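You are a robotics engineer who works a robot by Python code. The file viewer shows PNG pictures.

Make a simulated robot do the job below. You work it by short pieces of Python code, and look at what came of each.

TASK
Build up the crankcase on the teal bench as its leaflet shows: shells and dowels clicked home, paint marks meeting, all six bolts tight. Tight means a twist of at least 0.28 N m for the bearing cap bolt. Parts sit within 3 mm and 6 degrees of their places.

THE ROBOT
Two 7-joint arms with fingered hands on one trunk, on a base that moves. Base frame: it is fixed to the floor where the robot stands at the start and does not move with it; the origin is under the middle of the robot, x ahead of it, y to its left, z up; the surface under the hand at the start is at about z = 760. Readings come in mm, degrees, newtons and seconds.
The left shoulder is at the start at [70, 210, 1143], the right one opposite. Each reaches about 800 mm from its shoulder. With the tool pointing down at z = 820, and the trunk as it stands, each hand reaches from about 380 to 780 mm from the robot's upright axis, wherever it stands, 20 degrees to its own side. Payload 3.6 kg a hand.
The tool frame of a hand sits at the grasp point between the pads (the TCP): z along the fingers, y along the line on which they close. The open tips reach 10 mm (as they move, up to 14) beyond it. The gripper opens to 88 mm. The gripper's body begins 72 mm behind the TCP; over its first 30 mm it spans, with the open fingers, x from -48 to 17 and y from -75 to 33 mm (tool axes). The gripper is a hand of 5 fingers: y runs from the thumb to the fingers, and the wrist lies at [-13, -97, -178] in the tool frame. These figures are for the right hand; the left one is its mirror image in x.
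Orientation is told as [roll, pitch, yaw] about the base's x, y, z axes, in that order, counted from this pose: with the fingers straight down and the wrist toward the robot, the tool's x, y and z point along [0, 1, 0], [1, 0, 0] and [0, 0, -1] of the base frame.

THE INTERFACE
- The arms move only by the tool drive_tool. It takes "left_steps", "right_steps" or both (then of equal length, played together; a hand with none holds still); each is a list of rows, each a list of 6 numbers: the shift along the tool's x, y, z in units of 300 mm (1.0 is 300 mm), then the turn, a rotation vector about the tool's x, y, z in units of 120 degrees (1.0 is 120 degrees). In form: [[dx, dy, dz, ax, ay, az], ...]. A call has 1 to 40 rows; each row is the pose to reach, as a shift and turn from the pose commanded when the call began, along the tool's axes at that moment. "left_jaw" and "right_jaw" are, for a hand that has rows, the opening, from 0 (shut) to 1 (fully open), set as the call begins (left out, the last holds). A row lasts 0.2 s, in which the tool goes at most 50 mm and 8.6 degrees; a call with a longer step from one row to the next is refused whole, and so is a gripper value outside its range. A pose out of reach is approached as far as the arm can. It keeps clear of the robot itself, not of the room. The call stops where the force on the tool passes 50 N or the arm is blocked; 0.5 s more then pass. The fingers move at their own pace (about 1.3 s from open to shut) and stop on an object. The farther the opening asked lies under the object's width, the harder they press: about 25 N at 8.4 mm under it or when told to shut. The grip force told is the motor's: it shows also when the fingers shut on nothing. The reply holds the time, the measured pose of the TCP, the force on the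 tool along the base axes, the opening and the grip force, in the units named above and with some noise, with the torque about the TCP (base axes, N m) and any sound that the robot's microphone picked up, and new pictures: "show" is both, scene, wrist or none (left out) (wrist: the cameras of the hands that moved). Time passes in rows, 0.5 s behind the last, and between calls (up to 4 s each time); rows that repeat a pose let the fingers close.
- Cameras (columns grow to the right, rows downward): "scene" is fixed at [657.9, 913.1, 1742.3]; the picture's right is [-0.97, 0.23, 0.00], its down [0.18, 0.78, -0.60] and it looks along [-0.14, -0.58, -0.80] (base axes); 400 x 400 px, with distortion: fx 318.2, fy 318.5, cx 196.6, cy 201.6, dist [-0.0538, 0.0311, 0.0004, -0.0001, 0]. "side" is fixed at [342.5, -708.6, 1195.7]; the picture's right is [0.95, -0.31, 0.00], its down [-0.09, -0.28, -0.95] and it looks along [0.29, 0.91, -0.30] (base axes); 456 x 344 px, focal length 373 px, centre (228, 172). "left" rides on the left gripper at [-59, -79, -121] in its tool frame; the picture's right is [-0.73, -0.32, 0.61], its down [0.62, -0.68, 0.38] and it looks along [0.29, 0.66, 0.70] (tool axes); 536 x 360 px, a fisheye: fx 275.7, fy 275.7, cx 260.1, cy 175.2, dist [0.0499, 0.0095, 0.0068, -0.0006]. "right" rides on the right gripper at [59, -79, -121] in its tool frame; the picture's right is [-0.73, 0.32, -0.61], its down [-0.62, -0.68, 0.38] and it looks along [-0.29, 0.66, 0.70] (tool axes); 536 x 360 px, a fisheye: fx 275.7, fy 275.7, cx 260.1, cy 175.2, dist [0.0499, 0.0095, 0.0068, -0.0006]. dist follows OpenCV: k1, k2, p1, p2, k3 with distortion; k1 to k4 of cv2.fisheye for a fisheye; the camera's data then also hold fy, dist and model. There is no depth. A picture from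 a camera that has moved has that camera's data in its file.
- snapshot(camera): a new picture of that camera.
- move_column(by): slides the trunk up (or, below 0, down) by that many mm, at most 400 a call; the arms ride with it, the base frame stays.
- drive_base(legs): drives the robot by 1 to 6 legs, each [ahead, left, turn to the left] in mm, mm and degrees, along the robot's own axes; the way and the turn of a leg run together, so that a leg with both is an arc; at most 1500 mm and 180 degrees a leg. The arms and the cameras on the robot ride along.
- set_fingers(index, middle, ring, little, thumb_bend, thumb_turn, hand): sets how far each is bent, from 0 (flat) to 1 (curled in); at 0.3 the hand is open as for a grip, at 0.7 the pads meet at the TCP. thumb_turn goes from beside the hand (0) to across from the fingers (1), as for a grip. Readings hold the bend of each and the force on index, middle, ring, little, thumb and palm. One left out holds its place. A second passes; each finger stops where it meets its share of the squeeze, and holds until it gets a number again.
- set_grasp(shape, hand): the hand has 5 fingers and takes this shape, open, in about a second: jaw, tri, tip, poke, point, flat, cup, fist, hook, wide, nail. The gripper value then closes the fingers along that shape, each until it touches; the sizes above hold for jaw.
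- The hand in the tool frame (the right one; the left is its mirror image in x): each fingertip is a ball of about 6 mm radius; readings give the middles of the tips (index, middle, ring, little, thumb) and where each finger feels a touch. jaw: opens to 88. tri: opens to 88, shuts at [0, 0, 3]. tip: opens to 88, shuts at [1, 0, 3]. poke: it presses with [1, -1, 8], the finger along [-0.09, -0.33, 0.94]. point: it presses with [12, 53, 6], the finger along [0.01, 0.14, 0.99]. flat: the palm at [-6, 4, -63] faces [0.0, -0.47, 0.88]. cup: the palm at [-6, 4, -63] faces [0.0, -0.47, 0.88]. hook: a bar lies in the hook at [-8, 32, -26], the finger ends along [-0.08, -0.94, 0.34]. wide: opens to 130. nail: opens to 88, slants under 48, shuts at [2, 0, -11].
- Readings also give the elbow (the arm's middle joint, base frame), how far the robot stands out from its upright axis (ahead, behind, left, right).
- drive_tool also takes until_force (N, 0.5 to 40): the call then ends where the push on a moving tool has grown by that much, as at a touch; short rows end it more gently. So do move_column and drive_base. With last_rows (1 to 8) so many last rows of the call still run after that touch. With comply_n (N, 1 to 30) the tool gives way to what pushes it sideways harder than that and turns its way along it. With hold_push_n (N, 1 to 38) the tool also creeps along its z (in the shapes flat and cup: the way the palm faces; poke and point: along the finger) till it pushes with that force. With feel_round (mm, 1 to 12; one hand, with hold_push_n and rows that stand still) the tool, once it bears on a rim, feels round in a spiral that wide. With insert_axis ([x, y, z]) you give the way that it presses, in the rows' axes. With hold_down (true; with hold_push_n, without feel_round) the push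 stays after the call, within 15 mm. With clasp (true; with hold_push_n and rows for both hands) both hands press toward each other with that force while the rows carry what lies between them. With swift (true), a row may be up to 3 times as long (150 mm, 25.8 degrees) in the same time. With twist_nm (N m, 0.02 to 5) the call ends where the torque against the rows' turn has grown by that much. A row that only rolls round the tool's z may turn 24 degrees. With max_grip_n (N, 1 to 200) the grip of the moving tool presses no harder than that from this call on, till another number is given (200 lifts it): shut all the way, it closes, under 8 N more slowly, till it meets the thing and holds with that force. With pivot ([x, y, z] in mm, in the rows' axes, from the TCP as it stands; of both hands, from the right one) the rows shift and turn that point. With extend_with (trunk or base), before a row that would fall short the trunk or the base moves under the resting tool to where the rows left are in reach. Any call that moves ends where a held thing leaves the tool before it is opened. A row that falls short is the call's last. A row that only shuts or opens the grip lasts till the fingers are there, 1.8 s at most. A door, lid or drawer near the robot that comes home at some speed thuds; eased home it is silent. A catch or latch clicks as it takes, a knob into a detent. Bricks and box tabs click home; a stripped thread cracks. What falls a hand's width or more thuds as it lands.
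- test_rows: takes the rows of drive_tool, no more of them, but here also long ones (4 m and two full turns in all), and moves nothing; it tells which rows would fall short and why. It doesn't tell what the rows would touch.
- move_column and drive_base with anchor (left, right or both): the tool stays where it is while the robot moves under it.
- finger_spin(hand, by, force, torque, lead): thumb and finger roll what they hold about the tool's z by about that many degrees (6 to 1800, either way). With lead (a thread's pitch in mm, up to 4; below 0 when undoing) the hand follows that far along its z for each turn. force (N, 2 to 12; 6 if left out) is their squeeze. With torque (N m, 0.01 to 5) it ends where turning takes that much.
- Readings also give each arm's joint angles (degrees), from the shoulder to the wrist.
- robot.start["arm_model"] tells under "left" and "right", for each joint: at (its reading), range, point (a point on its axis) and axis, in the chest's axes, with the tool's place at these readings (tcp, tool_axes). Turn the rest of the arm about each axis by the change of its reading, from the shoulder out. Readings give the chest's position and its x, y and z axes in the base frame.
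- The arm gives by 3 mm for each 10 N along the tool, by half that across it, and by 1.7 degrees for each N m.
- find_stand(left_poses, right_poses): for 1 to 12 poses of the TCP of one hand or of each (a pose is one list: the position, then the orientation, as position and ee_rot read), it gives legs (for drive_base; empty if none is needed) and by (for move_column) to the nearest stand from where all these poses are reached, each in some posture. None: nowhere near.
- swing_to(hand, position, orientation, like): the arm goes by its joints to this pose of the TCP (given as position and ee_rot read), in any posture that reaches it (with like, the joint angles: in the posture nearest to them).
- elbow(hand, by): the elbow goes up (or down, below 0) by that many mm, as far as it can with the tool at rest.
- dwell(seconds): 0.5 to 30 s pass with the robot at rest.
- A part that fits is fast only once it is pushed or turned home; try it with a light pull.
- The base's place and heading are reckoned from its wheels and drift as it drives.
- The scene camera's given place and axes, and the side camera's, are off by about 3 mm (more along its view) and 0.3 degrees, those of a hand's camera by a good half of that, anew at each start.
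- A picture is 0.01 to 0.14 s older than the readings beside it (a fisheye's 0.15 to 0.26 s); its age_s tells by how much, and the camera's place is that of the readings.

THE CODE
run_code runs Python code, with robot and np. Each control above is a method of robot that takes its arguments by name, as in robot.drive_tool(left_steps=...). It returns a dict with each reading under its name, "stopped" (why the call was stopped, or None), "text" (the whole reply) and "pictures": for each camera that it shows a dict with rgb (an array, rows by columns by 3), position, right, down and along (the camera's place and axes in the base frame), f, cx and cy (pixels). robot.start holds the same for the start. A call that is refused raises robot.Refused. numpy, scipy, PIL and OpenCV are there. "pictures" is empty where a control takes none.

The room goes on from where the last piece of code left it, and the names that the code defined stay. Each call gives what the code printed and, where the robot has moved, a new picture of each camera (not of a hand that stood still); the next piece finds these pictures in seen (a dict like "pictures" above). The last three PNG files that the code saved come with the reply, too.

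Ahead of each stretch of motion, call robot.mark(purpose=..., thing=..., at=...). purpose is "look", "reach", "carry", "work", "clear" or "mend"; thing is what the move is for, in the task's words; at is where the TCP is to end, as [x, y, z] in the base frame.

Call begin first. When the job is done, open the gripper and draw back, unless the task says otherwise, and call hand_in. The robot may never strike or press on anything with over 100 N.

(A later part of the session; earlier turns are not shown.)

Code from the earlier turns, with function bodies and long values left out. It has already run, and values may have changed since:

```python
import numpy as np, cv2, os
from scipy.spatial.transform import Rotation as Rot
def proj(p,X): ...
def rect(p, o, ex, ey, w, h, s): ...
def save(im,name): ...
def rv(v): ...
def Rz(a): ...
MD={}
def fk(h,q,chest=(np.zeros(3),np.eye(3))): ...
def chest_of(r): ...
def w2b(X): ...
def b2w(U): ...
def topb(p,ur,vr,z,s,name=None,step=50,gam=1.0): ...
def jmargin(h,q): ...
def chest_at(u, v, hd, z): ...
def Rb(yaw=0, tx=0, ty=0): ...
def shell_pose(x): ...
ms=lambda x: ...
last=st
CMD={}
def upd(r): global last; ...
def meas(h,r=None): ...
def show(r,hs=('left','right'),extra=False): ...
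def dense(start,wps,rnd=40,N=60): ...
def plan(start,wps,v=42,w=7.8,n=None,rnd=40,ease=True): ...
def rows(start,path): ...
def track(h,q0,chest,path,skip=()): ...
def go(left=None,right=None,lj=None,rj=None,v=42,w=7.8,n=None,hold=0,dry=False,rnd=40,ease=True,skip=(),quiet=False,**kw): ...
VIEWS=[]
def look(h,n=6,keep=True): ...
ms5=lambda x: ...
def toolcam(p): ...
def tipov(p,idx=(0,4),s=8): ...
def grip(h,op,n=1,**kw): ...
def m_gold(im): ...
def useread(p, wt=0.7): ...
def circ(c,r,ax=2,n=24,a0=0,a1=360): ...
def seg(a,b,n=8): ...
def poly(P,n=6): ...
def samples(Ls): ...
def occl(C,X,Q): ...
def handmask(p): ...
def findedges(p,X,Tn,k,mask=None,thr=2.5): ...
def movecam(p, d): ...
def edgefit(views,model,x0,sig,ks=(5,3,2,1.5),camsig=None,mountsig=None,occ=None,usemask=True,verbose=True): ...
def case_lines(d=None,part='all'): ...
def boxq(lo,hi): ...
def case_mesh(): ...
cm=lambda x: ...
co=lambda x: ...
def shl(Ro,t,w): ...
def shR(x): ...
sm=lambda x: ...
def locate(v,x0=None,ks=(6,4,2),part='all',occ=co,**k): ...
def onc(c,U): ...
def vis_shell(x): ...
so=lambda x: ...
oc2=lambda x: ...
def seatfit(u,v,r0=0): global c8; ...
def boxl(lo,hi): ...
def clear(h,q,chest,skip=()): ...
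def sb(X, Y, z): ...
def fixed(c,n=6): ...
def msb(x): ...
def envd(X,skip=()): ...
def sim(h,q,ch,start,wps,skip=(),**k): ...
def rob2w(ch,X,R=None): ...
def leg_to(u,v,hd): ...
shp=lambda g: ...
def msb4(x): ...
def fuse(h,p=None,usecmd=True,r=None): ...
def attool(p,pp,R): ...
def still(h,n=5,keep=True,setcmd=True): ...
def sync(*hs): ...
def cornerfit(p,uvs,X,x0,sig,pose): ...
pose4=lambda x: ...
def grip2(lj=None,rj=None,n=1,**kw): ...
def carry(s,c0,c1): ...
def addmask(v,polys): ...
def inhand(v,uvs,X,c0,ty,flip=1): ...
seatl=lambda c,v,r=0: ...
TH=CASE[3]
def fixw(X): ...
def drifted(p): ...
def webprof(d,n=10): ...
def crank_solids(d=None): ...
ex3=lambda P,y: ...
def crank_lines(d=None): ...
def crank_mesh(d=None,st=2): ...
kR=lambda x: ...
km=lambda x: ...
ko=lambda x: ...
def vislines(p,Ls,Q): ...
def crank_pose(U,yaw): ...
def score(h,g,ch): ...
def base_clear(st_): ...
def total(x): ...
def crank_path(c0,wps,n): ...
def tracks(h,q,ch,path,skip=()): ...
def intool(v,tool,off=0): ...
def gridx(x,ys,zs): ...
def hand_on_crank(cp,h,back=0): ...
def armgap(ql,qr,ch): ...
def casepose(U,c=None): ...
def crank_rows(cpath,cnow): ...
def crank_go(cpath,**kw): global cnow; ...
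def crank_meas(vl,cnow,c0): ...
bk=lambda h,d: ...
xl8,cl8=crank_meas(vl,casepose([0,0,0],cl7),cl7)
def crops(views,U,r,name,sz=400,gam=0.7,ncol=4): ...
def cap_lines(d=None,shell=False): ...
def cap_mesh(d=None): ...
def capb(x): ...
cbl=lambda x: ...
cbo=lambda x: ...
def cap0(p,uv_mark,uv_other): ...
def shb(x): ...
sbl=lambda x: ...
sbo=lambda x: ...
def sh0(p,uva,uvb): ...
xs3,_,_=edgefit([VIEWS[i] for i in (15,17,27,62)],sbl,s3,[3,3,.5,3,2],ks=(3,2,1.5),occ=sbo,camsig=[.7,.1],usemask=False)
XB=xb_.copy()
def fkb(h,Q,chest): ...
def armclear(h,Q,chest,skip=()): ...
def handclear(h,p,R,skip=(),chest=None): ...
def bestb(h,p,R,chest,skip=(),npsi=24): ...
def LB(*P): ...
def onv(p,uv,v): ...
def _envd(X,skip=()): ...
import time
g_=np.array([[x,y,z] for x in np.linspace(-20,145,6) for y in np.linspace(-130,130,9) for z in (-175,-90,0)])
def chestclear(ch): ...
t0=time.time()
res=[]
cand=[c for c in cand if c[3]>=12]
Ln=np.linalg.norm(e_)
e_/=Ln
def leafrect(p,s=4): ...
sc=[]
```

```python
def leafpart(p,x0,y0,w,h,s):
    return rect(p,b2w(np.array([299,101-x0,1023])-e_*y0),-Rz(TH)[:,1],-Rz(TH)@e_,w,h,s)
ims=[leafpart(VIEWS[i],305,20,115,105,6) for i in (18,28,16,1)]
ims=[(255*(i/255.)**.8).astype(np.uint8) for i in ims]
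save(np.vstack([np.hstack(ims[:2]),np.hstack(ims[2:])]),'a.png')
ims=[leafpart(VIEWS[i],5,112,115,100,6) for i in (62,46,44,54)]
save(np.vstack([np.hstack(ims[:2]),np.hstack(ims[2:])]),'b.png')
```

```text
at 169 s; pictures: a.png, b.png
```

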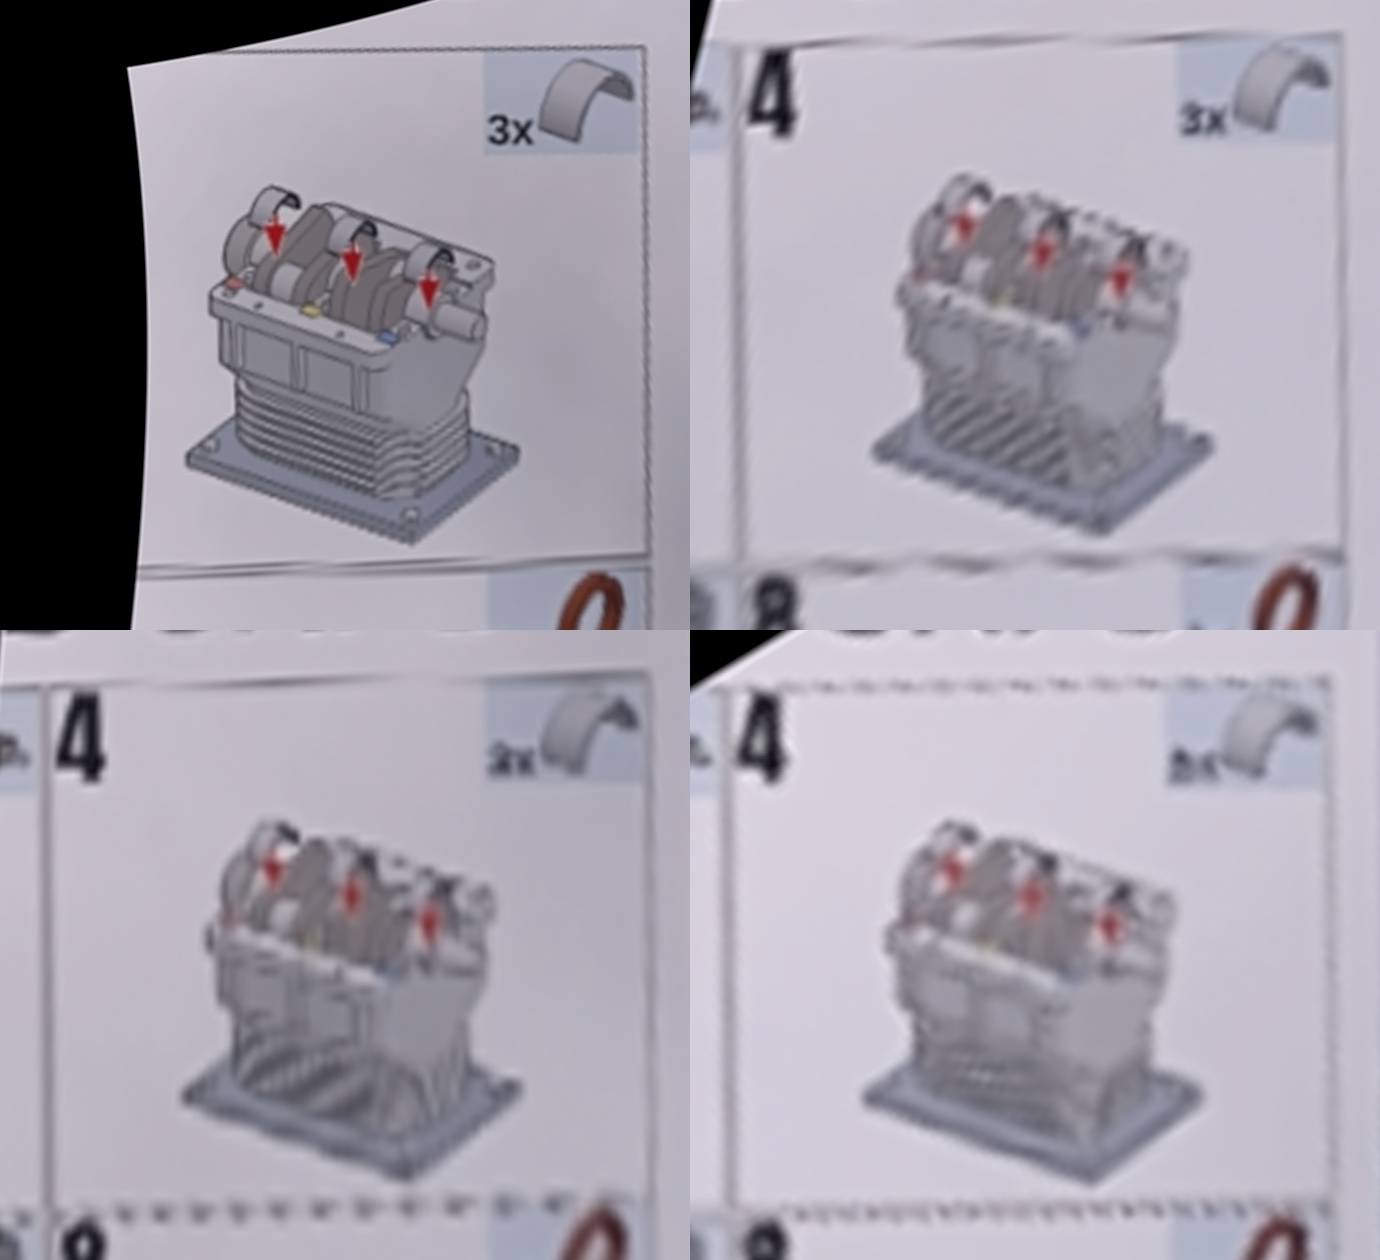

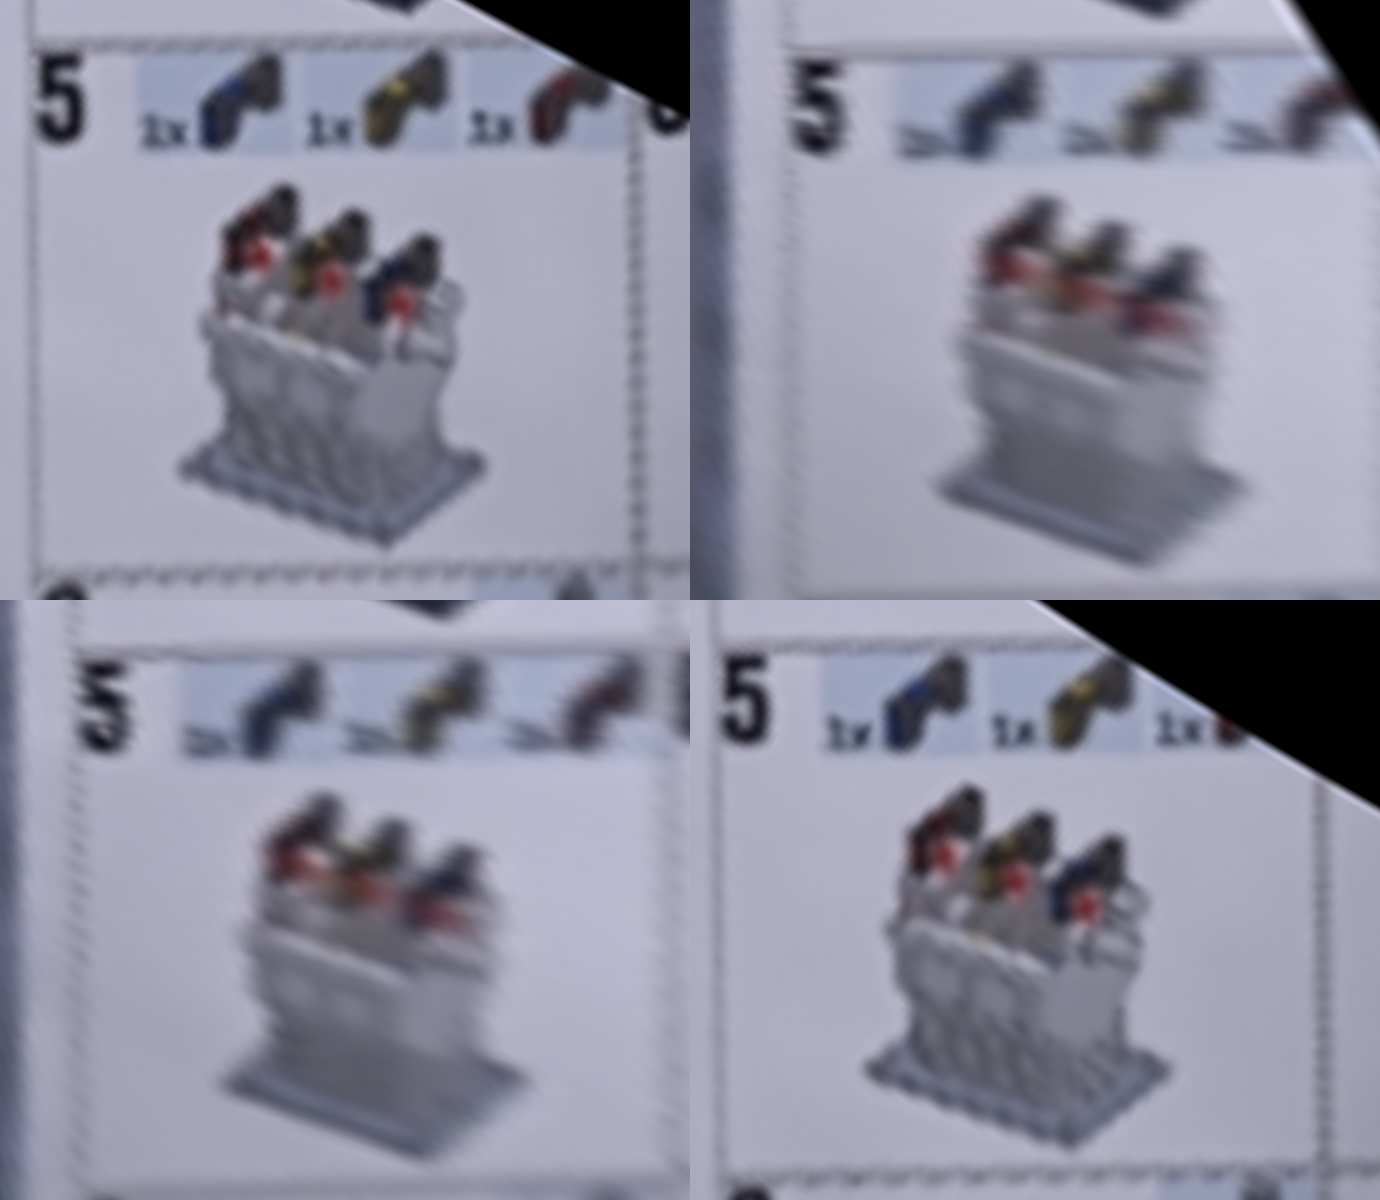

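```python
CASE=cl8.copy();OB=np.array([CASE[0],CASE[1],0.]);TH=CASE[3];eu=Rz(TH)[:,0];ev=Rz(TH)[:,1]
print('stand',w2b(np.r_[last['robot x, y, heading'][:2],0]).round(1),last['robot x, y, heading'][2]-TH,w2b(last['chest position']))
ST=tuple(w2b(np.r_[last['robot x, y, heading'][:2],0])[:2])+(last['robot x, y, heading'][2]-TH,)
print('pick #3')
for z in (1100,1150,1200,1250,1300):
    ch=chest_at(*ST,z);o=[]
    for yw in (xs3[3],xs3[3]+180):
        for ty in (-60,-50,-40,-30,-15,0,15,30,40,50,60):
            R=Rb(yw,0,ty);p=b2w([xs3[0],xs3[1],780]);hc=handclear('left',p,R)
            b=bestb('left',p,R,ch)
            if b[0]>3 and hc[0]>4: o.append((round(yw),ty,round(hc[0]),hc[1],b[:3]))
    print(z,round(chestclear(ch)),o)
print('place by right')
for z in (1150,1200,1250,1300,1350,1400):
    ch=chest_at(*ST,z)
    for v in (-75,0,75):
        o=[]
        for yw in (90,-90):
            for ty in (-30,-15,0,15,30):
                b=bestb('right',b2w([0,v,967]),Rb(yw,0,ty),ch)
                if b[0]>3: o.append((yw,ty,float(b[0])))
        print(z,v,o)
```

```text
stand [-299.7  151.6    0. ] 0.20570940066096632 [-297.762577    148.70658911 1400.5       ]
pick #3
1100 68 [(-110, 40, 37, 'bench', (np.float64(21.7), 62, 21)), (-110, 50, 31, 'bench', (np.float64(26.0), 50, 32)), (-110, 60, 7, 'bench', (np.float64(26.0), 55, 25)), (70, -50, 10, 'bench', (np.float64(12.5), 24, 15)), (70, -40, 15, 'leaf', (np.float64(9.0), 17, 16)), (70, -30, 9, 'leaf', (np.float64(5.6), 10, 15))]
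1150 80 [(-110, 50, 31, 'bench', (np.float64(16.6), 50, 16)), (-110, 60, 7, 'bench', (np.float64(23.4), 50, 22)), (70, -50, 10, 'bench', (np.float64(12.5), 24, 14)), (70, -40, 15, 'leaf', (np.float64(9.1), 17, 20)), (70, -30, 9, 'leaf', (np.float64(5.7), 11, 18))]
1200 114 [(70, -50, 10, 'bench', (np.float64(12.3), 24, 12)), (70, -40, 15, 'leaf', (np.float64(9.1), 17, 16))]
1250 149 []
1300 188 []
place by right
1150 -75 [(90, 0, 6.6), (90, 15, 16.0), (90, 30, 19.7)]
1150 0 [(90, 15, 11.8), (90, 30, 21.6), (-90, -15, 4.5), (-90, 0, 6.7)]
1150 75 [(90, 15, 11.8), (90, 30, 21.6), (-90, -30, 3.4), (-90, -15, 8.3), (-90, 0, 10.6), (-90, 15, 9.0)]
1200 -75 [(90, 0, 7.8), (90, 15, 17.4), (90, 30, 19.2)]
1200 0 [(90, 0, 3.2), (90, 15, 13.3), (90, 30, 23.7), (-90, -15, 4.0), (-90, 0, 6.2)]
1200 75 [(90, 0, 3.2), (90, 15, 13.3), (90, 30, 23.7), (-90, -15, 9.0), (-90, 0, 12.2), (-90, 15, 9.2)]
1250 -75 [(90, 0, 10.9), (90, 15, 20.6), (90, 30, 12.4)]
1250 0 [(90, 0, 6.5), (90, 15, 16.6), (90, 30, 26.0), (-90, -15, 6.2), (-90, 0, 6.1), (-90, 15, 4.7)]
1250 75 [(90, 0, 6.5), (90, 15, 16.6), (90, 30, 26.0), (-90, -30, 5.0), (-90, -15, 9.7), (-90, 0, 13.0), (-90, 15, 8.5)]
1300 -75 [(90, -30, 4.0), (90, -15, 8.3), (90, 0, 15.8), (90, 15, 25.5), (90, 30, 18.9)]
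1300 0 [(90, -15, 3.8), (90, 0, 11.6), (90, 15, 21.6), (90, 30, 26.0), (-90, -15, 6.4), (-90, 0, 5.8)]
1300 75 [(90, -15, 3.8), (90, 0, 11.7), (90, 15, 21.6), (90, 30, 26.0), (-90, -30, 4.0), (-90, -15, 6.6), (-90, 0, 9.1), (-90, 15, 7.2)]
1350 -75 [(90, -30, 11.9), (90, -15, 15.3), (90, 0, 22.2), (90, 15, 26.0), (90, 30, 24.7)]
1350 0 [(90, -30, 7.5), (90, -15, 11.1), (90, 0, 18.3), (90, 15, 26.0), (90, 30, 26.0), (-90, -30, 4.2), (-90, -15, 4.6), (-90, 0, 4.9)]
1350 75 [(90, -30, 7.5), (90, -15, 11.1), (90, 0, 18.3), (90, 15, 26.0), (90, 30, 26.0), (-90, -15, 3.4), (-90, 0, 5.2), (-90, 15, 6.0)]
1400 -75 [(90, -30, 20.9), (90, -15, 23.6), (90, 0, 26.0), (90, 15, 26.0), (90, 30, 26.0), (-90, 30, 6.8)]
1400 0 [(90, -30, 16.9), (90, -15, 19.7), (90, 0, 26.0), (90, 15, 26.0), (90, 30, 26.0), (-90, -30, 3.3), (-90, -15, 3.2)]
1400 75 [(90, -30, 17.0), (90, -15, 19.7), (90, 0, 26.0), (90, 15, 26.0), (90, 30, 26.0), (-90, -15, 3.4)]
at 169 s; pictures: none, as the robot has not moved
```

```python
def inv(s): return (-s[1].T@s[0],s[1].T)
def mul(a,b): return (a[0]+a[1]@b[0],a[1]@b[1])
def rang(A,B): return np.degrees(Rot.from_matrix(A@B.T).magnitude())
def back(s,d): return (s[0]-d*s[1][:,2],s[1])
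def up(s,d): return (s[0]+[0,0,d],s[1])
def tipat(X,R,t=(0,0,3)): return (np.array(X,float)-R@np.array(t,float),R)
def ftrack(h,q0,chest,path,skip=()):
    q=np.array(q0,float);rg=MD[h]['rg'];err=0;Q=[]
    for p,R in path:
        for it in range(12):
            pp,RR,P,A=fk(h,q,chest);e=np.r_[(p-pp)/300,Rot.from_matrix(R@RR.T).as_rotvec()]
            if np.abs(e).max()<2e-3: break
            J=np.vstack([np.cross(A,pp-P).T/300,A.T]);mg=np.minimum(q-rg[:,0],rg[:,1]-q)
            Wi=np.diag(np.clip(mg/20,0.02,1));dq=np.degrees(Wi@J.T@np.linalg.solve(J@Wi@J.T+1e-5*np.eye(6),e))
            dq/=max(1,np.abs(dq).max()/10);q=np.clip(q+dq,rg[:,0],rg[:,1])
        err=max(err,np.linalg.norm(e)*300);Q.append(q)
    Q=np.array(Q);jm=min(jmargin(h,Q).min(),Q[:,3].min()-12);c=armclear(h,Q,chest,skip).min()
    hc=min(handclear(h,p,R,skip,chest)[0] for p,R in path[::2]+path[-1:])
    return dict(q=Q[-1].round(),jm=round(jm),c=round(c),hc=round(hc),err=round(err,1),n=len(path),Q=Q)
def fsim(h,q,ch,start,wps,skip=(),**k):
    o=ftrack(h,q,ch,plan(start,wps,**k),skip);o['end']=wps[-1];return o
brief=lambda o:{k:(v.tolist() if k=='q' else float(v)) for k,v in o.items() if k not in('Q','end')}
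S3=shb(xs3);ty1=48
P1=tipat(S3[0]+[0,0,-4],Rb(xs3[3],0,ty1));G1=mul(inv(S3),P1)
def shell_final(v,flip=0): return (b2w([0,v,CASE[2]]),Rz(TH+flip)@rv([180,0,0]))
def G2s(h,ty2,flip):
    F=shell_final(0,flip);return mul(inv(F),tipat(F[0]+[0,0,19.5],Rb(90 if h=='right' else -90,0,ty2)))
chL=chest_at(*ST,1140)
res=[]
for flip in (0,180):
  for ty2 in (15,25):
    g2=G2s('right',ty2,flip)
    for az in (60,75,90,105,120):
      for el in (-10,10,30,50):
        for ro in range(0,360,30):
          zS=Rz(TH+az)@[np.cos(np.radians(el)),0,-np.sin(np.radians(el))]
          x0=Rz(TH+az-90)[:,0];RS=np.c_[x0,np.cross(zS,x0),zS]@Rz(ro)
          a1=rang(RS@G1[1],P1[1]);a2=rang(RS@g2[1],Rb(90,0,ty2))
          if a1+a2>260: continue
          for U in ([80,150,1060],[130,150,1060],[100,100,1080],[100,200,1040]):
            H=(b2w(U),RS);h1=mul(H,G1);h2=mul(H,g2)
            hc=min(handclear('left',*h1,(),chL)[0],handclear('right',*h2,(),chL)[0],handclear('right',*back(h2,50),(),chL)[0])
            if hc<20: continue
            b1=bestb('left',*h1,chL)
            if b1[0]<10: continue
            b2=bestb('right',*h2,chL)
            if b2[0]<10: continue
            res.append((round(a1+a2),flip,ty2,az,el,ro,U,round(a1),round(a2),float(b1[0]),float(b2[0]),round(hc),H))
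res.sort(key=lambda r:r[0]);print(len(res))
for r in res[:25]: print(r[:-1])
```

```text
280
(184, 0, 15, 60, 50, 330, [80, 150, 1060], 144, 40, 10.4, 17.5, 117)
(184, 0, 15, 60, 50, 330, [130, 150, 1060], 144, 40, 20.5, 26.0, 117)
(184, 0, 15, 60, 50, 330, [100, 100, 1080], 144, 40, 14.4, 22.9, 108)
(184, 0, 15, 60, 50, 330, [100, 200, 1040], 144, 40, 16.5, 23.3, 97)
(184, 0, 25, 60, 50, 330, [80, 150, 1060], 144, 40, 10.4, 24.8, 117)
(184, 0, 25, 60, 50, 330, [130, 150, 1060], 144, 40, 20.5, 26.0, 117)
(184, 0, 25, 60, 50, 330, [100, 100, 1080], 144, 40, 14.4, 26.0, 108)
(184, 0, 25, 60, 50, 330, [100, 200, 1040], 144, 40, 16.5, 26.0, 97)
(186, 0, 15, 60, 10, 300, [130, 150, 1060], 102, 85, 16.5, 26.0, 53)
(186, 0, 15, 60, 10, 300, [100, 100, 1080], 102, 85, 10.7, 23.2, 59)
(186, 0, 15, 60, 10, 300, [100, 200, 1040], 102, 85, 12.3, 23.7, 20)
(186, 0, 15, 60, 30, 330, [130, 150, 1060], 126, 60, 17.8, 25.8, 78)
(186, 0, 15, 60, 30, 330, [100, 100, 1080], 126, 60, 11.7, 19.6, 97)
(186, 0, 15, 60, 30, 330, [100, 200, 1040], 126, 60, 13.2, 20.0, 57)
(186, 0, 25, 60, -10, 300, [130, 150, 1060], 82, 103, 13.9, 26.0, 39)
(186, 0, 25, 60, 10, 300, [130, 150, 1060], 102, 85, 16.5, 26.0, 76)
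(186, 0, 25, 60, 10, 300, [100, 100, 1080], 102, 85, 10.7, 26.0, 82)
(186, 0, 25, 60, 10, 300, [100, 200, 1040], 102, 85, 12.3, 26.0, 44)
(186, 0, 25, 60, 30, 330, [130, 150, 1060], 126, 60, 17.8, 26.0, 92)
(186, 0, 25, 60, 30, 330, [100, 100, 1080], 126, 60, 11.7, 26.0, 109)
(186, 0, 25, 60, 30, 330, [100, 200, 1040], 126, 60, 13.2, 26.0, 69)
(188, 0, 15, 60, 30, 300, [130, 150, 1060], 121, 66, 18.8, 26.0, 93)
(188, 0, 15, 60, 30, 300, [100, 100, 1080], 121, 66, 13.4, 25.5, 91)
(188, 0, 15, 60, 30, 300, [100, 200, 1040], 121, 66, 14.7, 25.8, 73)
(188, 0, 25, 60, 30, 300, [130, 150, 1060], 121, 66, 18.8, 26.0, 93)
at 169 s; pictures: none, as the robot has not moved
```

```python
chH=chest_of(last);DZ=-260;chL=(chH[0]+[0,0,DZ],chH[1])
pre1=back(P1,45)
oL=fsim('left',last['left_joint angles'],chH,CMD['left'],[(b2w([150,220,1070]),Rb(-60,0,30)),up(pre1,-DZ)]);print(brief(oL))
oL2=fsim('left',oL['q'],chL,pre1,[P1]);print(brief(oL2))
out=[]
for r_ in res:
    if r_[0]>215 or r_[6]!=[130,150,1060] or r_[2]!=25: continue
    H=r_[-1];g2=G2s('right',r_[2],r_[1]);h1=mul(H,G1);h2=mul(H,g2)
    o1=fsim('left',oL2['q'],chL,P1,[up(P1,40),(b2w([300,260,950]),P1[1]),h1])
    o2=fsim('right',last['right_joint angles'],chH,CMD['right'],[(b2w([20,-100,1100]),Rb(130,0,15)),up(back(h2,120),-DZ)])
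    o3=fsim('right',o2['q'],chL,back(h2,120),[h2]);gap=armgap(o1['q'],o3['q'],chL)
    F=mul(shell_final(0,r_[1]),g2)
    o4=fsim('right',o3['q'],chL,h2,[back(h2,40),up(F,70),up(F,14)])
    out.append((min(o1['jm'],o3['jm'],o4['jm']),r_[:9],round(gap),brief(o1),brief(o2),brief(o4),H))
out.sort(key=lambda a:-a[0])
for o in out[:8]: print(o[:3],'\n   ',o[3],'\n   ',o[4],'\n   ',o[5])
```

```text
{'q': [76.0, 28.0, -105.0, 59.0, -21.0, 30.0, 33.0], 'jm': 13.0, 'c': 111.0, 'hc': 62.0, 'err': 0.9, 'n': 19.0}
{'q': [70.0, 15.0, -101.0, 34.0, -19.0, 41.0, 27.0], 'jm': 22.0, 'c': 76.0, 'hc': 33.0, 'err': 0.1, 'n': 3.0}
(11, (184, 0, 25, 60, 50, 330, [130, 150, 1060], 144, 40), 41) 
    {'q': [48.0, 54.0, -70.0, 125.0, 78.0, 16.0, 61.0], 'jm': 19.0, 'c': 1.0, 'hc': 54.0, 'err': 0.9, 'n': 25.0} 
    {'q': [94.0, 53.0, -71.0, 100.0, 150.0, -63.0, -51.0], 'jm': 0.0, 'c': 176.0, 'hc': 54.0, 'err': 1.2, 'n': 19.0} 
    {'q': [91.0, 67.0, -94.0, 127.0, 128.0, -67.0, -31.0], 'jm': 11.0, 'c': 111.0, 'hc': 7.0, 'err': 0.3, 'n': 9.0}
(11, (188, 0, 25, 60, 30, 300, [130, 150, 1060], 121, 66), 45) 
    {'q': [22.0, 42.0, -46.0, 126.0, 68.0, 14.0, 25.0], 'jm': 18.0, 'c': -64.0, 'hc': 54.0, 'err': 0.6, 'n': 22.0} 
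    {'q': [90.0, 56.0, -66.0, 106.0, 152.0, -70.0, -85.0], 'jm': 0.0, 'c': 176.0, 'hc': 54.0, 'err': 0.9, 'n': 18.0} 
    {'q': [92.0, 67.0, -96.0, 127.0, 128.0, -67.0, -32.0], 'jm': 11.0, 'c': 111.0, 'hc': 7.0, 'err': 0.9, 'n': 12.0}
(11, (197, 0, 25, 60, 10, 270, [130, 150, 1060], 101, 97), 42) 
    {'q': [34.0, 43.0, -62.0, 116.0, 45.0, 41.0, 17.0], 'jm': 28.0, 'c': -58.0, 'hc': 54.0, 'err': 0.7, 'n': 19.0} 
    {'q': [85.0, 67.0, -62.0, 123.0, 145.0, -65.0, -115.0], 'jm': 0.0, 'c': 176.0, 'hc': 54.0, 'err': 1.0, 'n': 18.0} 
    {'q': [91.0, 67.0, -95.0, 127.0, 128.0, -67.0, -31.0], 'jm': 11.0, 'c': 111.0, 'hc': 7.0, 'err': 0.7, 'n': 16.0}
(11, (199, 0, 25, 60, 50, 0, [130, 150, 1060], 150, 50), 45) 
    {'q': [98.0, 50.0, -118.0, 113.0, 43.0, 31.0, 130.0], 'jm': 24.0, 'c': 89.0, 'hc': 54.0, 'err': 1.1, 'n': 25.0} 
    {'q': [88.0, 68.0, -73.0, 116.0, 151.0, -39.0, -34.0], 'jm': 0.0, 'c': 176.0, 'hc': 54.0, 'err': 1.0, 'n': 19.0} 
    {'q': [90.0, 67.0, -94.0, 127.0, 128.0, -67.0, -31.0], 'jm': 11.0, 'c': 111.0, 'hc': 7.0, 'err': 0.3, 'n': 10.0}
(6, (193, 0, 25, 60, -10, 270, [130, 150, 1060], 81, 112), 45) 
    {'q': [44.0, 50.0, -66.0, 118.0, 34.0, 33.0, 22.0], 'jm': 26.0, 'c': -18.0, 'hc': 53.0, 'err': 0.6, 'n': 17.0} 
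    {'q': [69.0, 81.0, -66.0, 130.0, 160.0, -52.0, -155.0], 'jm': 0.0, 'c': 176.0, 'hc': 54.0, 'err': 1.0, 'n': 20.0} 
    {'q': [100.0, 67.0, -105.0, 127.0, 131.0, -64.0, -34.0], 'jm': 12.0, 'c': 111.0, 'hc': 7.0, 'err': 0.9, 'n': 18.0}
(4, (196, 0, 25, 75, 50, 0, [130, 150, 1060], 154, 43), 45) 
    {'q': [67.0, 58.0, -83.0, 125.0, 61.0, 5.0, 103.0], 'jm': 19.0, 'c': 60.0, 'hc': 54.0, 'err': 0.9, 'n': 26.0} 
    {'q': [89.0, 56.0, -75.0, 97.0, 160.0, -58.0, -47.0], 'jm': 0.0, 'c': 176.0, 'hc': 54.0, 'err': 0.9, 'n': 19.0} 
    {'q': [99.0, 67.0, -104.0, 127.0, 130.0, -64.0, -34.0], 'jm': 6.0, 'c': 111.0, 'hc': 7.0, 'err': 0.7, 'n': 9.0}
(4, (199, 0, 25, 75, -10, 270, [130, 150, 1060], 80, 119), 45) 
    {'q': [19.0, 41.0, -42.0, 127.0, 25.0, 13.0, 14.0], 'jm': 17.0, 'c': -63.0, 'hc': 53.0, 'err': 0.7, 'n': 17.0} 
    {'q': [71.0, 68.0, -66.0, 110.0, 161.0, -75.0, -158.0], 'jm': 0.0, 'c': 176.0, 'hc': 54.0, 'err': 0.9, 'n': 21.0} 
    {'q': [100.0, 67.0, -106.0, 127.0, 131.0, -64.0, -34.0], 'jm': 9.0, 'c': 111.0, 'hc': 7.0, 'err': 0.8, 'n': 19.0}
(2, (190, 0, 25, 60, 50, 300, [130, 150, 1060], 141, 50), 41) 
    {'q': [26.0, 41.0, -58.0, 125.0, 82.0, 33.0, 23.0], 'jm': 19.0, 'c': -63.0, 'hc': 54.0, 'err': 0.7, 'n': 24.0} 
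    {'q': [107.0, 40.0, -81.0, 89.0, 152.0, -80.0, -70.0], 'jm': 0.0, 'c': 176.0, 'hc': 54.0, 'err': 1.0, 'n': 19.0} 
    {'q': [93.0, 67.0, -97.0, 127.0, 129.0, -66.0, -32.0], 'jm': 9.0, 'c': 111.0, 'hc': 7.0, 'err': 0.5, 'n': 10.0}
at 169 s; pictures: none, as the robot has not moved
```

```python
ax=Rz(XB[3])@[1,0,0];cand=[]
for dy in (-10,-5,0):
    for tx in (-12,):
        for ty in (0,5,10): cand.append(('len',dy,tx,ty,tipat(b2w([XB[0],XB[1],780]),Rb(XB[3]+dy,tx,ty),(0,0,0))))
for yw,tys in ((XB[3]+90,(-60,-50,-40,-30,-20)),(XB[3]-90,(30,40,50,60,70))):
    for dy in (-10,0,10):
        for tx in (0,10,20,28):
            for ty in tys: cand.append((round(yw),dy,tx,ty,tipat(b2w([XB[0],XB[1],780]-30*ax),Rb(yw+dy,tx,ty))))
cand=[c+(round(handclear('left',*c[4])[0]),) for c in cand];cand=[c for c in cand if c[-1]>=11];print([c[:4]+c[5:] for c in cand])
res2=[]
for u in (-295,-260,-225,-190):
  for v in (110,155,200):
    for hd in (0,-15,-30,-45):
      bc=base_clear((u,v,hd))
      if bc<25: continue
      for z in (1000,1060,1110,1150,1190):
        ch=chest_at(u,v,hd,z);cc=chestclear(ch)
        if cc<25: continue
        bb=max(((bestb('left',*c[4],ch),c[:4]+c[5:]) for c in cand),key=lambda a:min(a[0][0],a[1][-1]/1.2))
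        if bb[0][0]>6: res2.append(((u,v,hd,z),round(bc),round(cc),bb))
res2.sort(key=lambda r:-r[3][0][0])
for r in res2[:45]: print(r)
```

```text
[('len', -10, -12, 0, 12), ('len', -10, -12, 5, 18), ('len', -10, -12, 10, 21), ('len', -5, -12, 0, 13), ('len', -5, -12, 5, 17), ('len', -5, -12, 10, 14), ('len', 0, -12, 0, 13), ('len', 0, -12, 5, 16), (21, -10, 28, -30, 13), (21, -10, 28, -20, 15), (21, 0, 28, -20, 12), (-159, -10, 28, 30, 24), (-159, -10, 28, 40, 22), (-159, -10, 28, 50, 17), (-159, 0, 20, 30, 13), (-159, 0, 20, 40, 18), (-159, 0, 20, 50, 19), (-159, 0, 20, 60, 18), (-159, 0, 20, 70, 13), (-159, 0, 28, 30, 25), (-159, 0, 28, 40, 23), (-159, 0, 28, 50, 18), (-159, 0, 28, 60, 14), (-159, 10, 10, 40, 12), (-159, 10, 10, 50, 21), (-159, 10, 10, 60, 22), (-159, 10, 20, 30, 28), (-159, 10, 20, 40, 28), (-159, 10, 20, 50, 23), (-159, 10, 20, 60, 13), (-159, 10, 28, 30, 14), (-159, 10, 28, 40, 15), (-159, 10, 28, 50, 15)]
((-225, 155, -45, 1190), 36, 63, ((np.float64(14.7), 28, 30, array([ 21.,  33., -19.,  69., -87.,  51.,  27.])), (-159, 10, 10, 60, 22)))
((-295, 155, -45, 1110), 74, 52, ((np.float64(14.6), 28, 30, array([ 40.,  44., -38.,  61., -68.,  51.,  27.])), (-159, 10, 10, 60, 22)))
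((-260, 110, -45, 1150), 90, 38, ((np.float64(14.6), 28, 33, array([ 25.,  48., -30.,  71., -68.,  48.,  25.])), (-159, 10, 10, 60, 22)))
((-260, 155, -45, 1110), 60, 28, ((np.float64(14.6), 28, 33, array([ 32.,  45., -32.,  73., -76.,  48.,  35.])), (-159, 10, 10, 60, 22)))
((-260, 155, -45, 1150), 60, 50, ((np.float64(14.6), 28, 34, array([ 32.,  42., -35.,  66., -71.,  47.,  27.])), (-159, 10, 10, 60, 22)))
((-260, 200, -45, 1110), 28, 59, ((np.float64(14.6), 28, 34, array([ 39.,  39., -37.,  66., -78.,  47.,  36.])), (-159, 10, 10, 60, 22)))
((-260, 200, -45, 1150), 28, 72, ((np.float64(14.6), 28, 28, array([ 34.,  30., -24.,  59., -87.,  53.,  29.])), (-159, 10, 10, 60, 22)))
((-225, 110, -30, 1150), 88, 34, ((np.float64(14.6), 28, 29, array([ 36.,  29., -39.,  66., -82.,  52.,  29.])), (-159, 10, 10, 60, 22)))
((-225, 110, -45, 1190), 55, 48, ((np.float64(14.6), 28, 38, array([ 18.,  45., -29.,  74., -70.,  43.,  23.])), (-159, 10, 10, 60, 22)))
((-225, 155, -30, 1150), 62, 43, ((np.float64(14.6), 28, 30, array([ 41.,  23., -41.,  59., -84.,  51.,  29.])), (-159, 10, 10, 60, 22)))
((-225, 155, -45, 1150), 36, 37, ((np.float64(14.6), 28, 37, array([ 25.,  43., -31.,  77., -79.,  44.,  35.])), (-159, 10, 10, 60, 22)))
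((-190, 110, -30, 1190), 53, 47, ((np.float64(14.6), 28, 33, array([ 30.,  28., -38.,  69., -84.,  48.,  27.])), (-159, 10, 10, 60, 22)))
((-190, 155, -30, 1190), 44, 52, ((np.float64(14.6), 28, 34, array([ 35.,  22., -41.,  62., -86.,  47.,  28.])), (-159, 10, 10, 60, 22)))
((-295, 110, -30, 1000), 131, 50, ((np.float64(14.5), 27, 31, array([ 72.,  40., -77.,  62., -48.,  50.,  31.])), (-159, 10, 10, 60, 22)))
((-295, 155, -45, 1000), 74, 52, ((np.float64(14.5), 27, 40, array([ 70.,  60., -79.,  74., -44.,  41.,  33.])), (-159, 10, 10, 60, 22)))
((-295, 155, -45, 1060), 74, 52, ((np.float64(14.5), 27, 35, array([ 50.,  53., -55.,  68., -57.,  46.,  32.])), (-159, 10, 10, 60, 22)))
((-295, 200, -45, 1060), 29, 83, ((np.float64(14.5), 27, 36, array([ 55.,  46., -58.,  61., -59.,  45.,  33.])), (-159, 10, 10, 60, 22)))
((-295, 200, -45, 1110), 29, 83, ((np.float64(14.5), 28, 31, array([ 46.,  37., -42.,  53., -69.,  50.,  27.])), (-159, 10, 10, 60, 22)))
((-260, 155, -30, 1110), 80, 41, ((np.float64(14.5), 27, 33, array([ 54.,  27., -58.,  53., -66.,  48.,  27.])), (-159, 10, 10, 60, 22)))
((-260, 155, -45, 1000), 60, 28, ((np.float64(14.5), 27, 45, array([ 65.,  63., -74.,  85., -53.,  36.,  42.])), (-159, 10, 10, 60, 22)))
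((-260, 155, -45, 1060), 60, 28, ((np.float64(14.5), 28, 39, array([ 43.,  55., -49.,  79., -66.,  42.,  40.])), (-159, 10, 10, 60, 22)))
((-260, 200, -30, 1060), 40, 62, ((np.float64(14.5), 27, 31, array([ 60.,  22., -58.,  52., -72.,  50.,  35.])), (-159, 10, 10, 60, 22)))
((-260, 200, -45, 1060), 28, 59, ((np.float64(14.5), 27, 40, array([ 49.,  48., -53.,  73., -68.,  41.,  42.])), (-159, 10, 10, 60, 22)))
((-295, 155, -30, 1000), 86, 65, ((np.float64(14.4), 27, 31, array([ 73.,  32., -76.,  54., -50.,  50.,  32.])), (-159, 10, 10, 60, 22)))
((-295, 200, -30, 1000), 41, 57, ((np.float64(14.4), 27, 30, array([ 74.,  22., -75.,  42., -51.,  51.,  30.])), (-159, 10, 10, 60, 22)))
((-295, 200, -45, 1000), 29, 65, ((np.float64(14.4), 27, 40, array([ 72.,  52., -79.,  67., -47.,  41.,  36.])), (-159, 10, 10, 60, 22)))
((-260, 110, -15, 1000), 119, 31, ((np.float64(14.4), 27, 31, array([ 78.,  17., -86.,  51., -43.,  50.,  28.])), (-159, 10, 10, 60, 22)))
((-260, 155, -15, 1000), 75, 41, ((np.float64(14.4), 27, 27, array([ 77.,   7., -83.,  39., -45.,  52.,  27.])), (-159, 10, 10, 60, 22)))
((-260, 155, -30, 1000), 80, 41, ((np.float64(14.4), 27, 43, array([ 80.,  38., -92.,  68., -40.,  38.,  33.])), (-159, 10, 10, 60, 22)))
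((-260, 155, -30, 1060), 80, 41, ((np.float64(14.4), 27, 38, array([ 64.,  34., -74.,  62., -54.,  43.,  31.])), (-159, 10, 10, 60, 22)))
((-260, 200, -30, 1110), 40, 64, ((np.float64(14.4), 27, 30, array([ 58.,  18., -58.,  42., -66.,  49.,  24.])), (-159, 10, 10, 60, 22)))
((-260, 200, -45, 1000), 28, 59, ((np.float64(14.4), 27, 45, array([ 68.,  56., -75.,  79., -56.,  36.,  46.])), (-159, 10, 10, 60, 22)))
((-225, 110, -30, 1190), 88, 58, ((np.float64(14.4), 27, 43, array([ 50.,  34., -74.,  57., -43.,  38.,  10.])), (-159, 10, 10, 60, 22)))
((-260, 200, -30, 1000), 40, 36, ((np.float64(14.3), 27, 42, array([ 79.,  29., -90.,  59., -42.,  39.,  34.])), (-159, 10, 10, 60, 22)))
((-225, 155, -30, 1190), 62, 70, ((np.float64(14.3), 27, 37, array([ 52.,  26., -74.,  49., -45.,  39.,  10.])), (-159, 10, 10, 60, 22)))
((-260, 155, -45, 1190), 60, 81, ((np.float64(13.8), 26, 41, array([ 40.,  44., -56.,  57., -47.,  40.,  11.])), (-159, 10, 10, 60, 22)))
((-260, 200, -45, 1190), 28, 100, ((np.float64(13.7), 26, 36, array([ 45.,  36., -59.,  48., -48.,  40.,  11.])), (-159, 10, 10, 60, 22)))
((-295, 110, -30, 1060), 131, 50, ((np.float64(13.5), 26, 27, array([ 59.,  34., -59.,  55., -61.,  54.,  27.])), (-159, 10, 10, 60, 22)))
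((-295, 155, -30, 1060), 86, 72, ((np.float64(13.2), 25, 32, array([ 68.,  28., -76.,  46., -46.,  49.,  22.])), (-159, 10, 10, 60, 22)))
((-190, 110, -15, 1190), 85, 48, ((np.float64(12.5), 24, 35, array([ 57.,  13., -87.,  47., -39.,  40.,   7.])), (-159, 10, 10, 60, 22)))
((-260, 110, -45, 1190), 90, 60, ((np.float64(12.4), 23, 40, array([ 34.,  50., -53.,  63., -45.,  41.,   9.])), (-159, 10, 10, 60, 22)))
((-260, 110, -30, 1150), 118, 45, ((np.float64(12.0), 23, 38, array([ 56.,  33., -75.,  53., -42.,  43.,  12.])), (-159, 10, 10, 60, 22)))
((-260, 155, -30, 1150), 80, 58, ((np.float64(11.5), 22, 32, array([ 58.,  25., -75.,  44., -43.,  44.,  12.])), (-159, 10, 10, 60, 22)))
((-295, 155, -45, 1150), 74, 66, ((np.float64(11.4), 21, 36, array([ 47.,  45., -59.,  52., -46.,  45.,  13.])), (-159, 10, 10, 60, 22)))
((-260, 110, -15, 1060), 119, 31, ((np.float64(11.0), 21, 27, array([ 67.,  12., -71.,  42., -57.,  54.,  23.])), (-159, 10, 10, 60, 22)))
at 169 s; pictures: none, as the robot has not moved
```

```python
M=(-252,-52,0);chM=chest_at(*M,1400)
res=[]
for ty2 in (15,):
    g2=G2s('right',ty2,0)
    for az in (60,75,90,105):
      for el in (-10,10,30,50):
        for ro in range(0,360,15):
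          zS=Rz(TH+az)@[np.cos(np.radians(el)),0,-np.sin(np.radians(el))]
          x0=Rz(TH+az-90)[:,0];RS=np.c_[x0,np.cross(zS,x0),zS]@Rz(ro)
          a1=rang(RS@G1[1],P1[1]);a2=rang(RS@g2[1],Rb(90,0,ty2))
          if a1+a2>215: continue
          for U in ([100,-52,1100],[130,-52,1150]):
            H=(b2w(U),RS);h1=mul(H,G1);h2=mul(H,g2)
            hc=min(handclear('left',*h1,(),chM)[0],handclear('right',*h2,(),chM)[0],handclear('right',*back(h2,50),(),chM)[0])
            if hc<30: continue
            b1=bestb('left',*h1,chM)
            if b1[0]<18: continue
            b2=bestb('right',*h2,chM)
            if b2[0]<18: continue
            res.append((round(a1+a2),ty2,az,el,ro,U,round(a1),round(a2),float(b1[0]),float(b2[0]),round(hc),b1[3].tolist(),b2[3].tolist(),H))
res.sort(key=lambda r:r[0]);print(len(res))
for r in res[:60:2]: print(r[:-1])
s1=drifted(fixed('scene'));topb(s1,(-150,450),(60,530),765,2.2,'a.png')
```

```text
79
(184, 15, 60, 50, 330, [100, -52, 1100], 144, 40, 21.9, 24.0, 41, [48.0, 44.0, -112.0, 102.0, 64.0, 55.0, 59.0], [57.0, 55.0, -90.0, 121.0, 130.0, -21.0, -83.0])
(185, 15, 60, 30, 315, [100, -52, 1100], 123, 62, 26.0, 26.0, 52, [-19.0, 10.0, -13.0, 107.0, 121.0, -47.0, -57.0], [31.0, 53.0, -65.0, 115.0, 136.0, -37.0, -120.0])
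(185, 15, 60, 50, 315, [130, -52, 1150], 142, 43, 26.0, 26.0, 58, [-15.0, 8.0, -15.0, 106.0, 133.0, -42.0, -48.0], [70.0, 52.0, -89.0, 117.0, 129.0, -35.0, -82.0])
(186, 15, 60, -10, 300, [130, -52, 1150], 82, 103, 24.6, 25.6, 119, [-12.0, 11.0, -11.0, 120.0, 95.0, -49.0, -64.0], [49.0, 50.0, -90.0, 101.0, 5.0, 56.0, -18.0])
(186, 15, 60, 10, 300, [130, -52, 1150], 102, 85, 26.0, 26.0, 104, [-14.0, 10.0, -12.0, 113.0, 115.0, -46.0, -69.0], [21.0, 45.0, -45.0, 112.0, 134.0, -53.0, -137.0])
(186, 15, 60, 10, 315, [130, -52, 1150], 105, 81, 25.1, 26.0, 114, [-13.0, 11.0, -11.0, 120.0, 92.0, -46.0, -38.0], [72.0, 51.0, -115.0, 108.0, 25.0, 48.0, -7.0])
(186, 15, 60, 30, 330, [130, -52, 1150], 126, 60, 26.0, 26.0, 135, [-10.0, 11.0, -11.0, 116.0, 94.0, -50.0, -15.0], [19.0, 47.0, -43.0, 116.0, 129.0, -41.0, -98.0])
(187, 15, 60, -10, 285, [130, -52, 1150], 80, 107, 26.0, 26.0, 112, [-11.0, 11.0, -12.0, 111.0, 116.0, -54.0, -91.0], [70.0, 51.0, -114.0, 107.0, 17.0, 48.0, -38.0])
(189, 15, 60, 10, 330, [100, -52, 1100], 109, 80, 24.2, 26.0, 101, [-16.0, 11.0, -11.0, 121.0, 79.0, -52.0, -24.0], [40.0, 51.0, -90.0, 102.0, 13.0, 52.0, 4.0])
(189, 15, 60, 50, 345, [100, -52, 1100], 147, 43, 26.0, 21.3, 74, [-8.0, 21.0, -22.0, 103.0, 120.0, -49.0, -18.0], [53.0, 57.0, -90.0, 124.0, 142.0, -10.0, -87.0])
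(189, 15, 75, 50, 330, [100, -52, 1100], 147, 43, 19.4, 26.0, 36, [28.0, 45.0, -92.0, 107.0, 69.0, 51.0, 41.0], [43.0, 47.0, -67.0, 111.0, 124.0, -49.0, -83.0])
(190, 15, 60, 10, 285, [130, -52, 1150], 100, 90, 26.0, 26.0, 64, [-12.0, 9.0, -14.0, 104.0, 135.0, -54.0, -96.0], [23.0, 46.0, -44.0, 116.0, 121.0, -54.0, -136.0])
(190, 15, 75, 50, 345, [130, -52, 1150], 150, 40, 26.0, 26.0, 111, [-15.0, 10.0, -12.0, 115.0, 99.0, -41.0, -2.0], [47.0, 50.0, -66.0, 113.0, 129.0, -42.0, -70.0])
(192, 15, 60, 30, 345, [130, -52, 1150], 130, 62, 26.0, 26.0, 134, [-1.0, 24.0, -19.0, 116.0, 91.0, -49.0, 6.0], [14.0, 47.0, -42.0, 117.0, 138.0, -33.0, -98.0])
(192, 15, 75, 30, 330, [130, -52, 1150], 130, 62, 21.8, 26.0, 106, [-19.0, 10.0, -14.0, 123.0, 85.0, -33.0, -13.0], [78.0, 48.0, -113.0, 104.0, 9.0, 48.0, 36.0])
(193, 15, 60, -10, 270, [130, -52, 1150], 81, 112, 26.0, 26.0, 84, [3.0, 30.0, -36.0, 101.0, -20.0, 52.0, 46.0], [74.0, 54.0, -116.0, 114.0, 13.0, 36.0, -46.0])
(193, 15, 75, 30, 315, [130, -52, 1150], 126, 66, 26.0, 26.0, 92, [-21.0, 9.0, -17.0, 118.0, 118.0, -26.0, -57.0], [81.0, 47.0, -112.0, 104.0, -2.0, 49.0, 35.0])
(194, 15, 75, 10, 315, [130, -52, 1150], 109, 85, 18.5, 19.4, 91, [-21.0, 10.0, -15.0, 126.0, 80.0, -29.0, -35.0], [57.0, 47.0, -90.0, 96.0, -4.0, 62.0, 22.0])
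(195, 15, 75, 10, 300, [100, -52, 1100], 105, 90, 25.2, 24.7, 48, [28.0, 46.0, -93.0, 112.0, 70.0, 53.0, -12.0], [69.0, 46.0, -112.0, 98.0, -1.0, 57.0, -1.0])
(195, 15, 75, 30, 345, [100, -52, 1100], 135, 60, 24.3, 26.0, 105, [-21.0, 11.0, -12.0, 121.0, 79.0, -43.0, -3.0], [67.0, 49.0, -113.0, 104.0, 20.0, 46.0, 28.0])
(196, 15, 60, 10, 345, [100, -52, 1100], 115, 81, 21.6, 26.0, 93, [-7.0, 23.0, -20.0, 123.0, 69.0, -52.0, 5.0], [37.0, 49.0, -90.0, 100.0, 23.0, 56.0, 7.0])
(196, 15, 75, 50, 0, [100, -52, 1100], 154, 43, 26.0, 26.0, 82, [-15.0, 11.0, -11.0, 109.0, 98.0, -54.0, 3.0], [33.0, 53.0, -65.0, 117.0, 127.0, -29.0, -69.0])
(196, 15, 90, 50, 345, [100, -52, 1100], 154, 43, 26.0, 26.0, 54, [-27.0, 9.0, -17.0, 114.0, 119.0, -26.0, -34.0], [76.0, 44.0, -110.0, 102.0, -12.0, 45.0, 70.0])
(197, 15, 75, 30, 300, [130, -52, 1150], 123, 74, 26.0, 26.0, 52, [-21.0, 7.0, -19.0, 111.0, -30.0, 34.0, 82.0], [84.0, 45.0, -111.0, 105.0, -14.0, 50.0, 35.0])
(198, 15, 90, 50, 0, [130, -52, 1150], 158, 40, 23.9, 26.0, 123, [-17.0, 11.0, -13.0, 121.0, 83.0, -37.0, 19.0], [49.0, 47.0, -67.0, 105.0, 137.0, -49.0, -70.0])
(199, 15, 75, -10, 270, [130, -52, 1150], 80, 119, 26.0, 26.0, 70, [-15.0, 9.0, -14.0, 108.0, 133.0, -52.0, -124.0], [75.0, 48.0, -113.0, 102.0, -1.0, 54.0, -32.0])
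(200, 15, 90, 50, 330, [130, -52, 1150], 150, 50, 26.0, 25.1, 74, [-25.0, 7.0, -21.0, 118.0, -36.0, 17.0, 113.0], [85.0, 39.0, -108.0, 97.0, -17.0, 57.0, 71.0])
(202, 15, 60, 30, 0, [130, -52, 1150], 135, 66, 26.0, 25.5, 114, [13.0, 34.0, -31.0, 113.0, 95.0, -50.0, 21.0], [-1.0, 37.0, -28.0, 119.0, 124.0, -33.0, -80.0])
(202, 15, 75, 30, 0, [130, -52, 1150], 141, 62, 21.6, 26.0, 150, [-2.0, 24.0, -19.0, 123.0, 71.0, -50.0, 33.0], [10.0, 35.0, -30.0, 109.0, 130.0, -51.0, -80.0])
(203, 15, 90, 30, 345, [100, -52, 1100], 141, 62, 19.3, 20.9, 85, [-28.0, 10.0, -17.0, 126.0, 65.0, -25.0, 5.0], [68.0, 42.0, -110.0, 92.0, 6.0, 61.0, 43.0])
at 169 s; pictures: a.png
```

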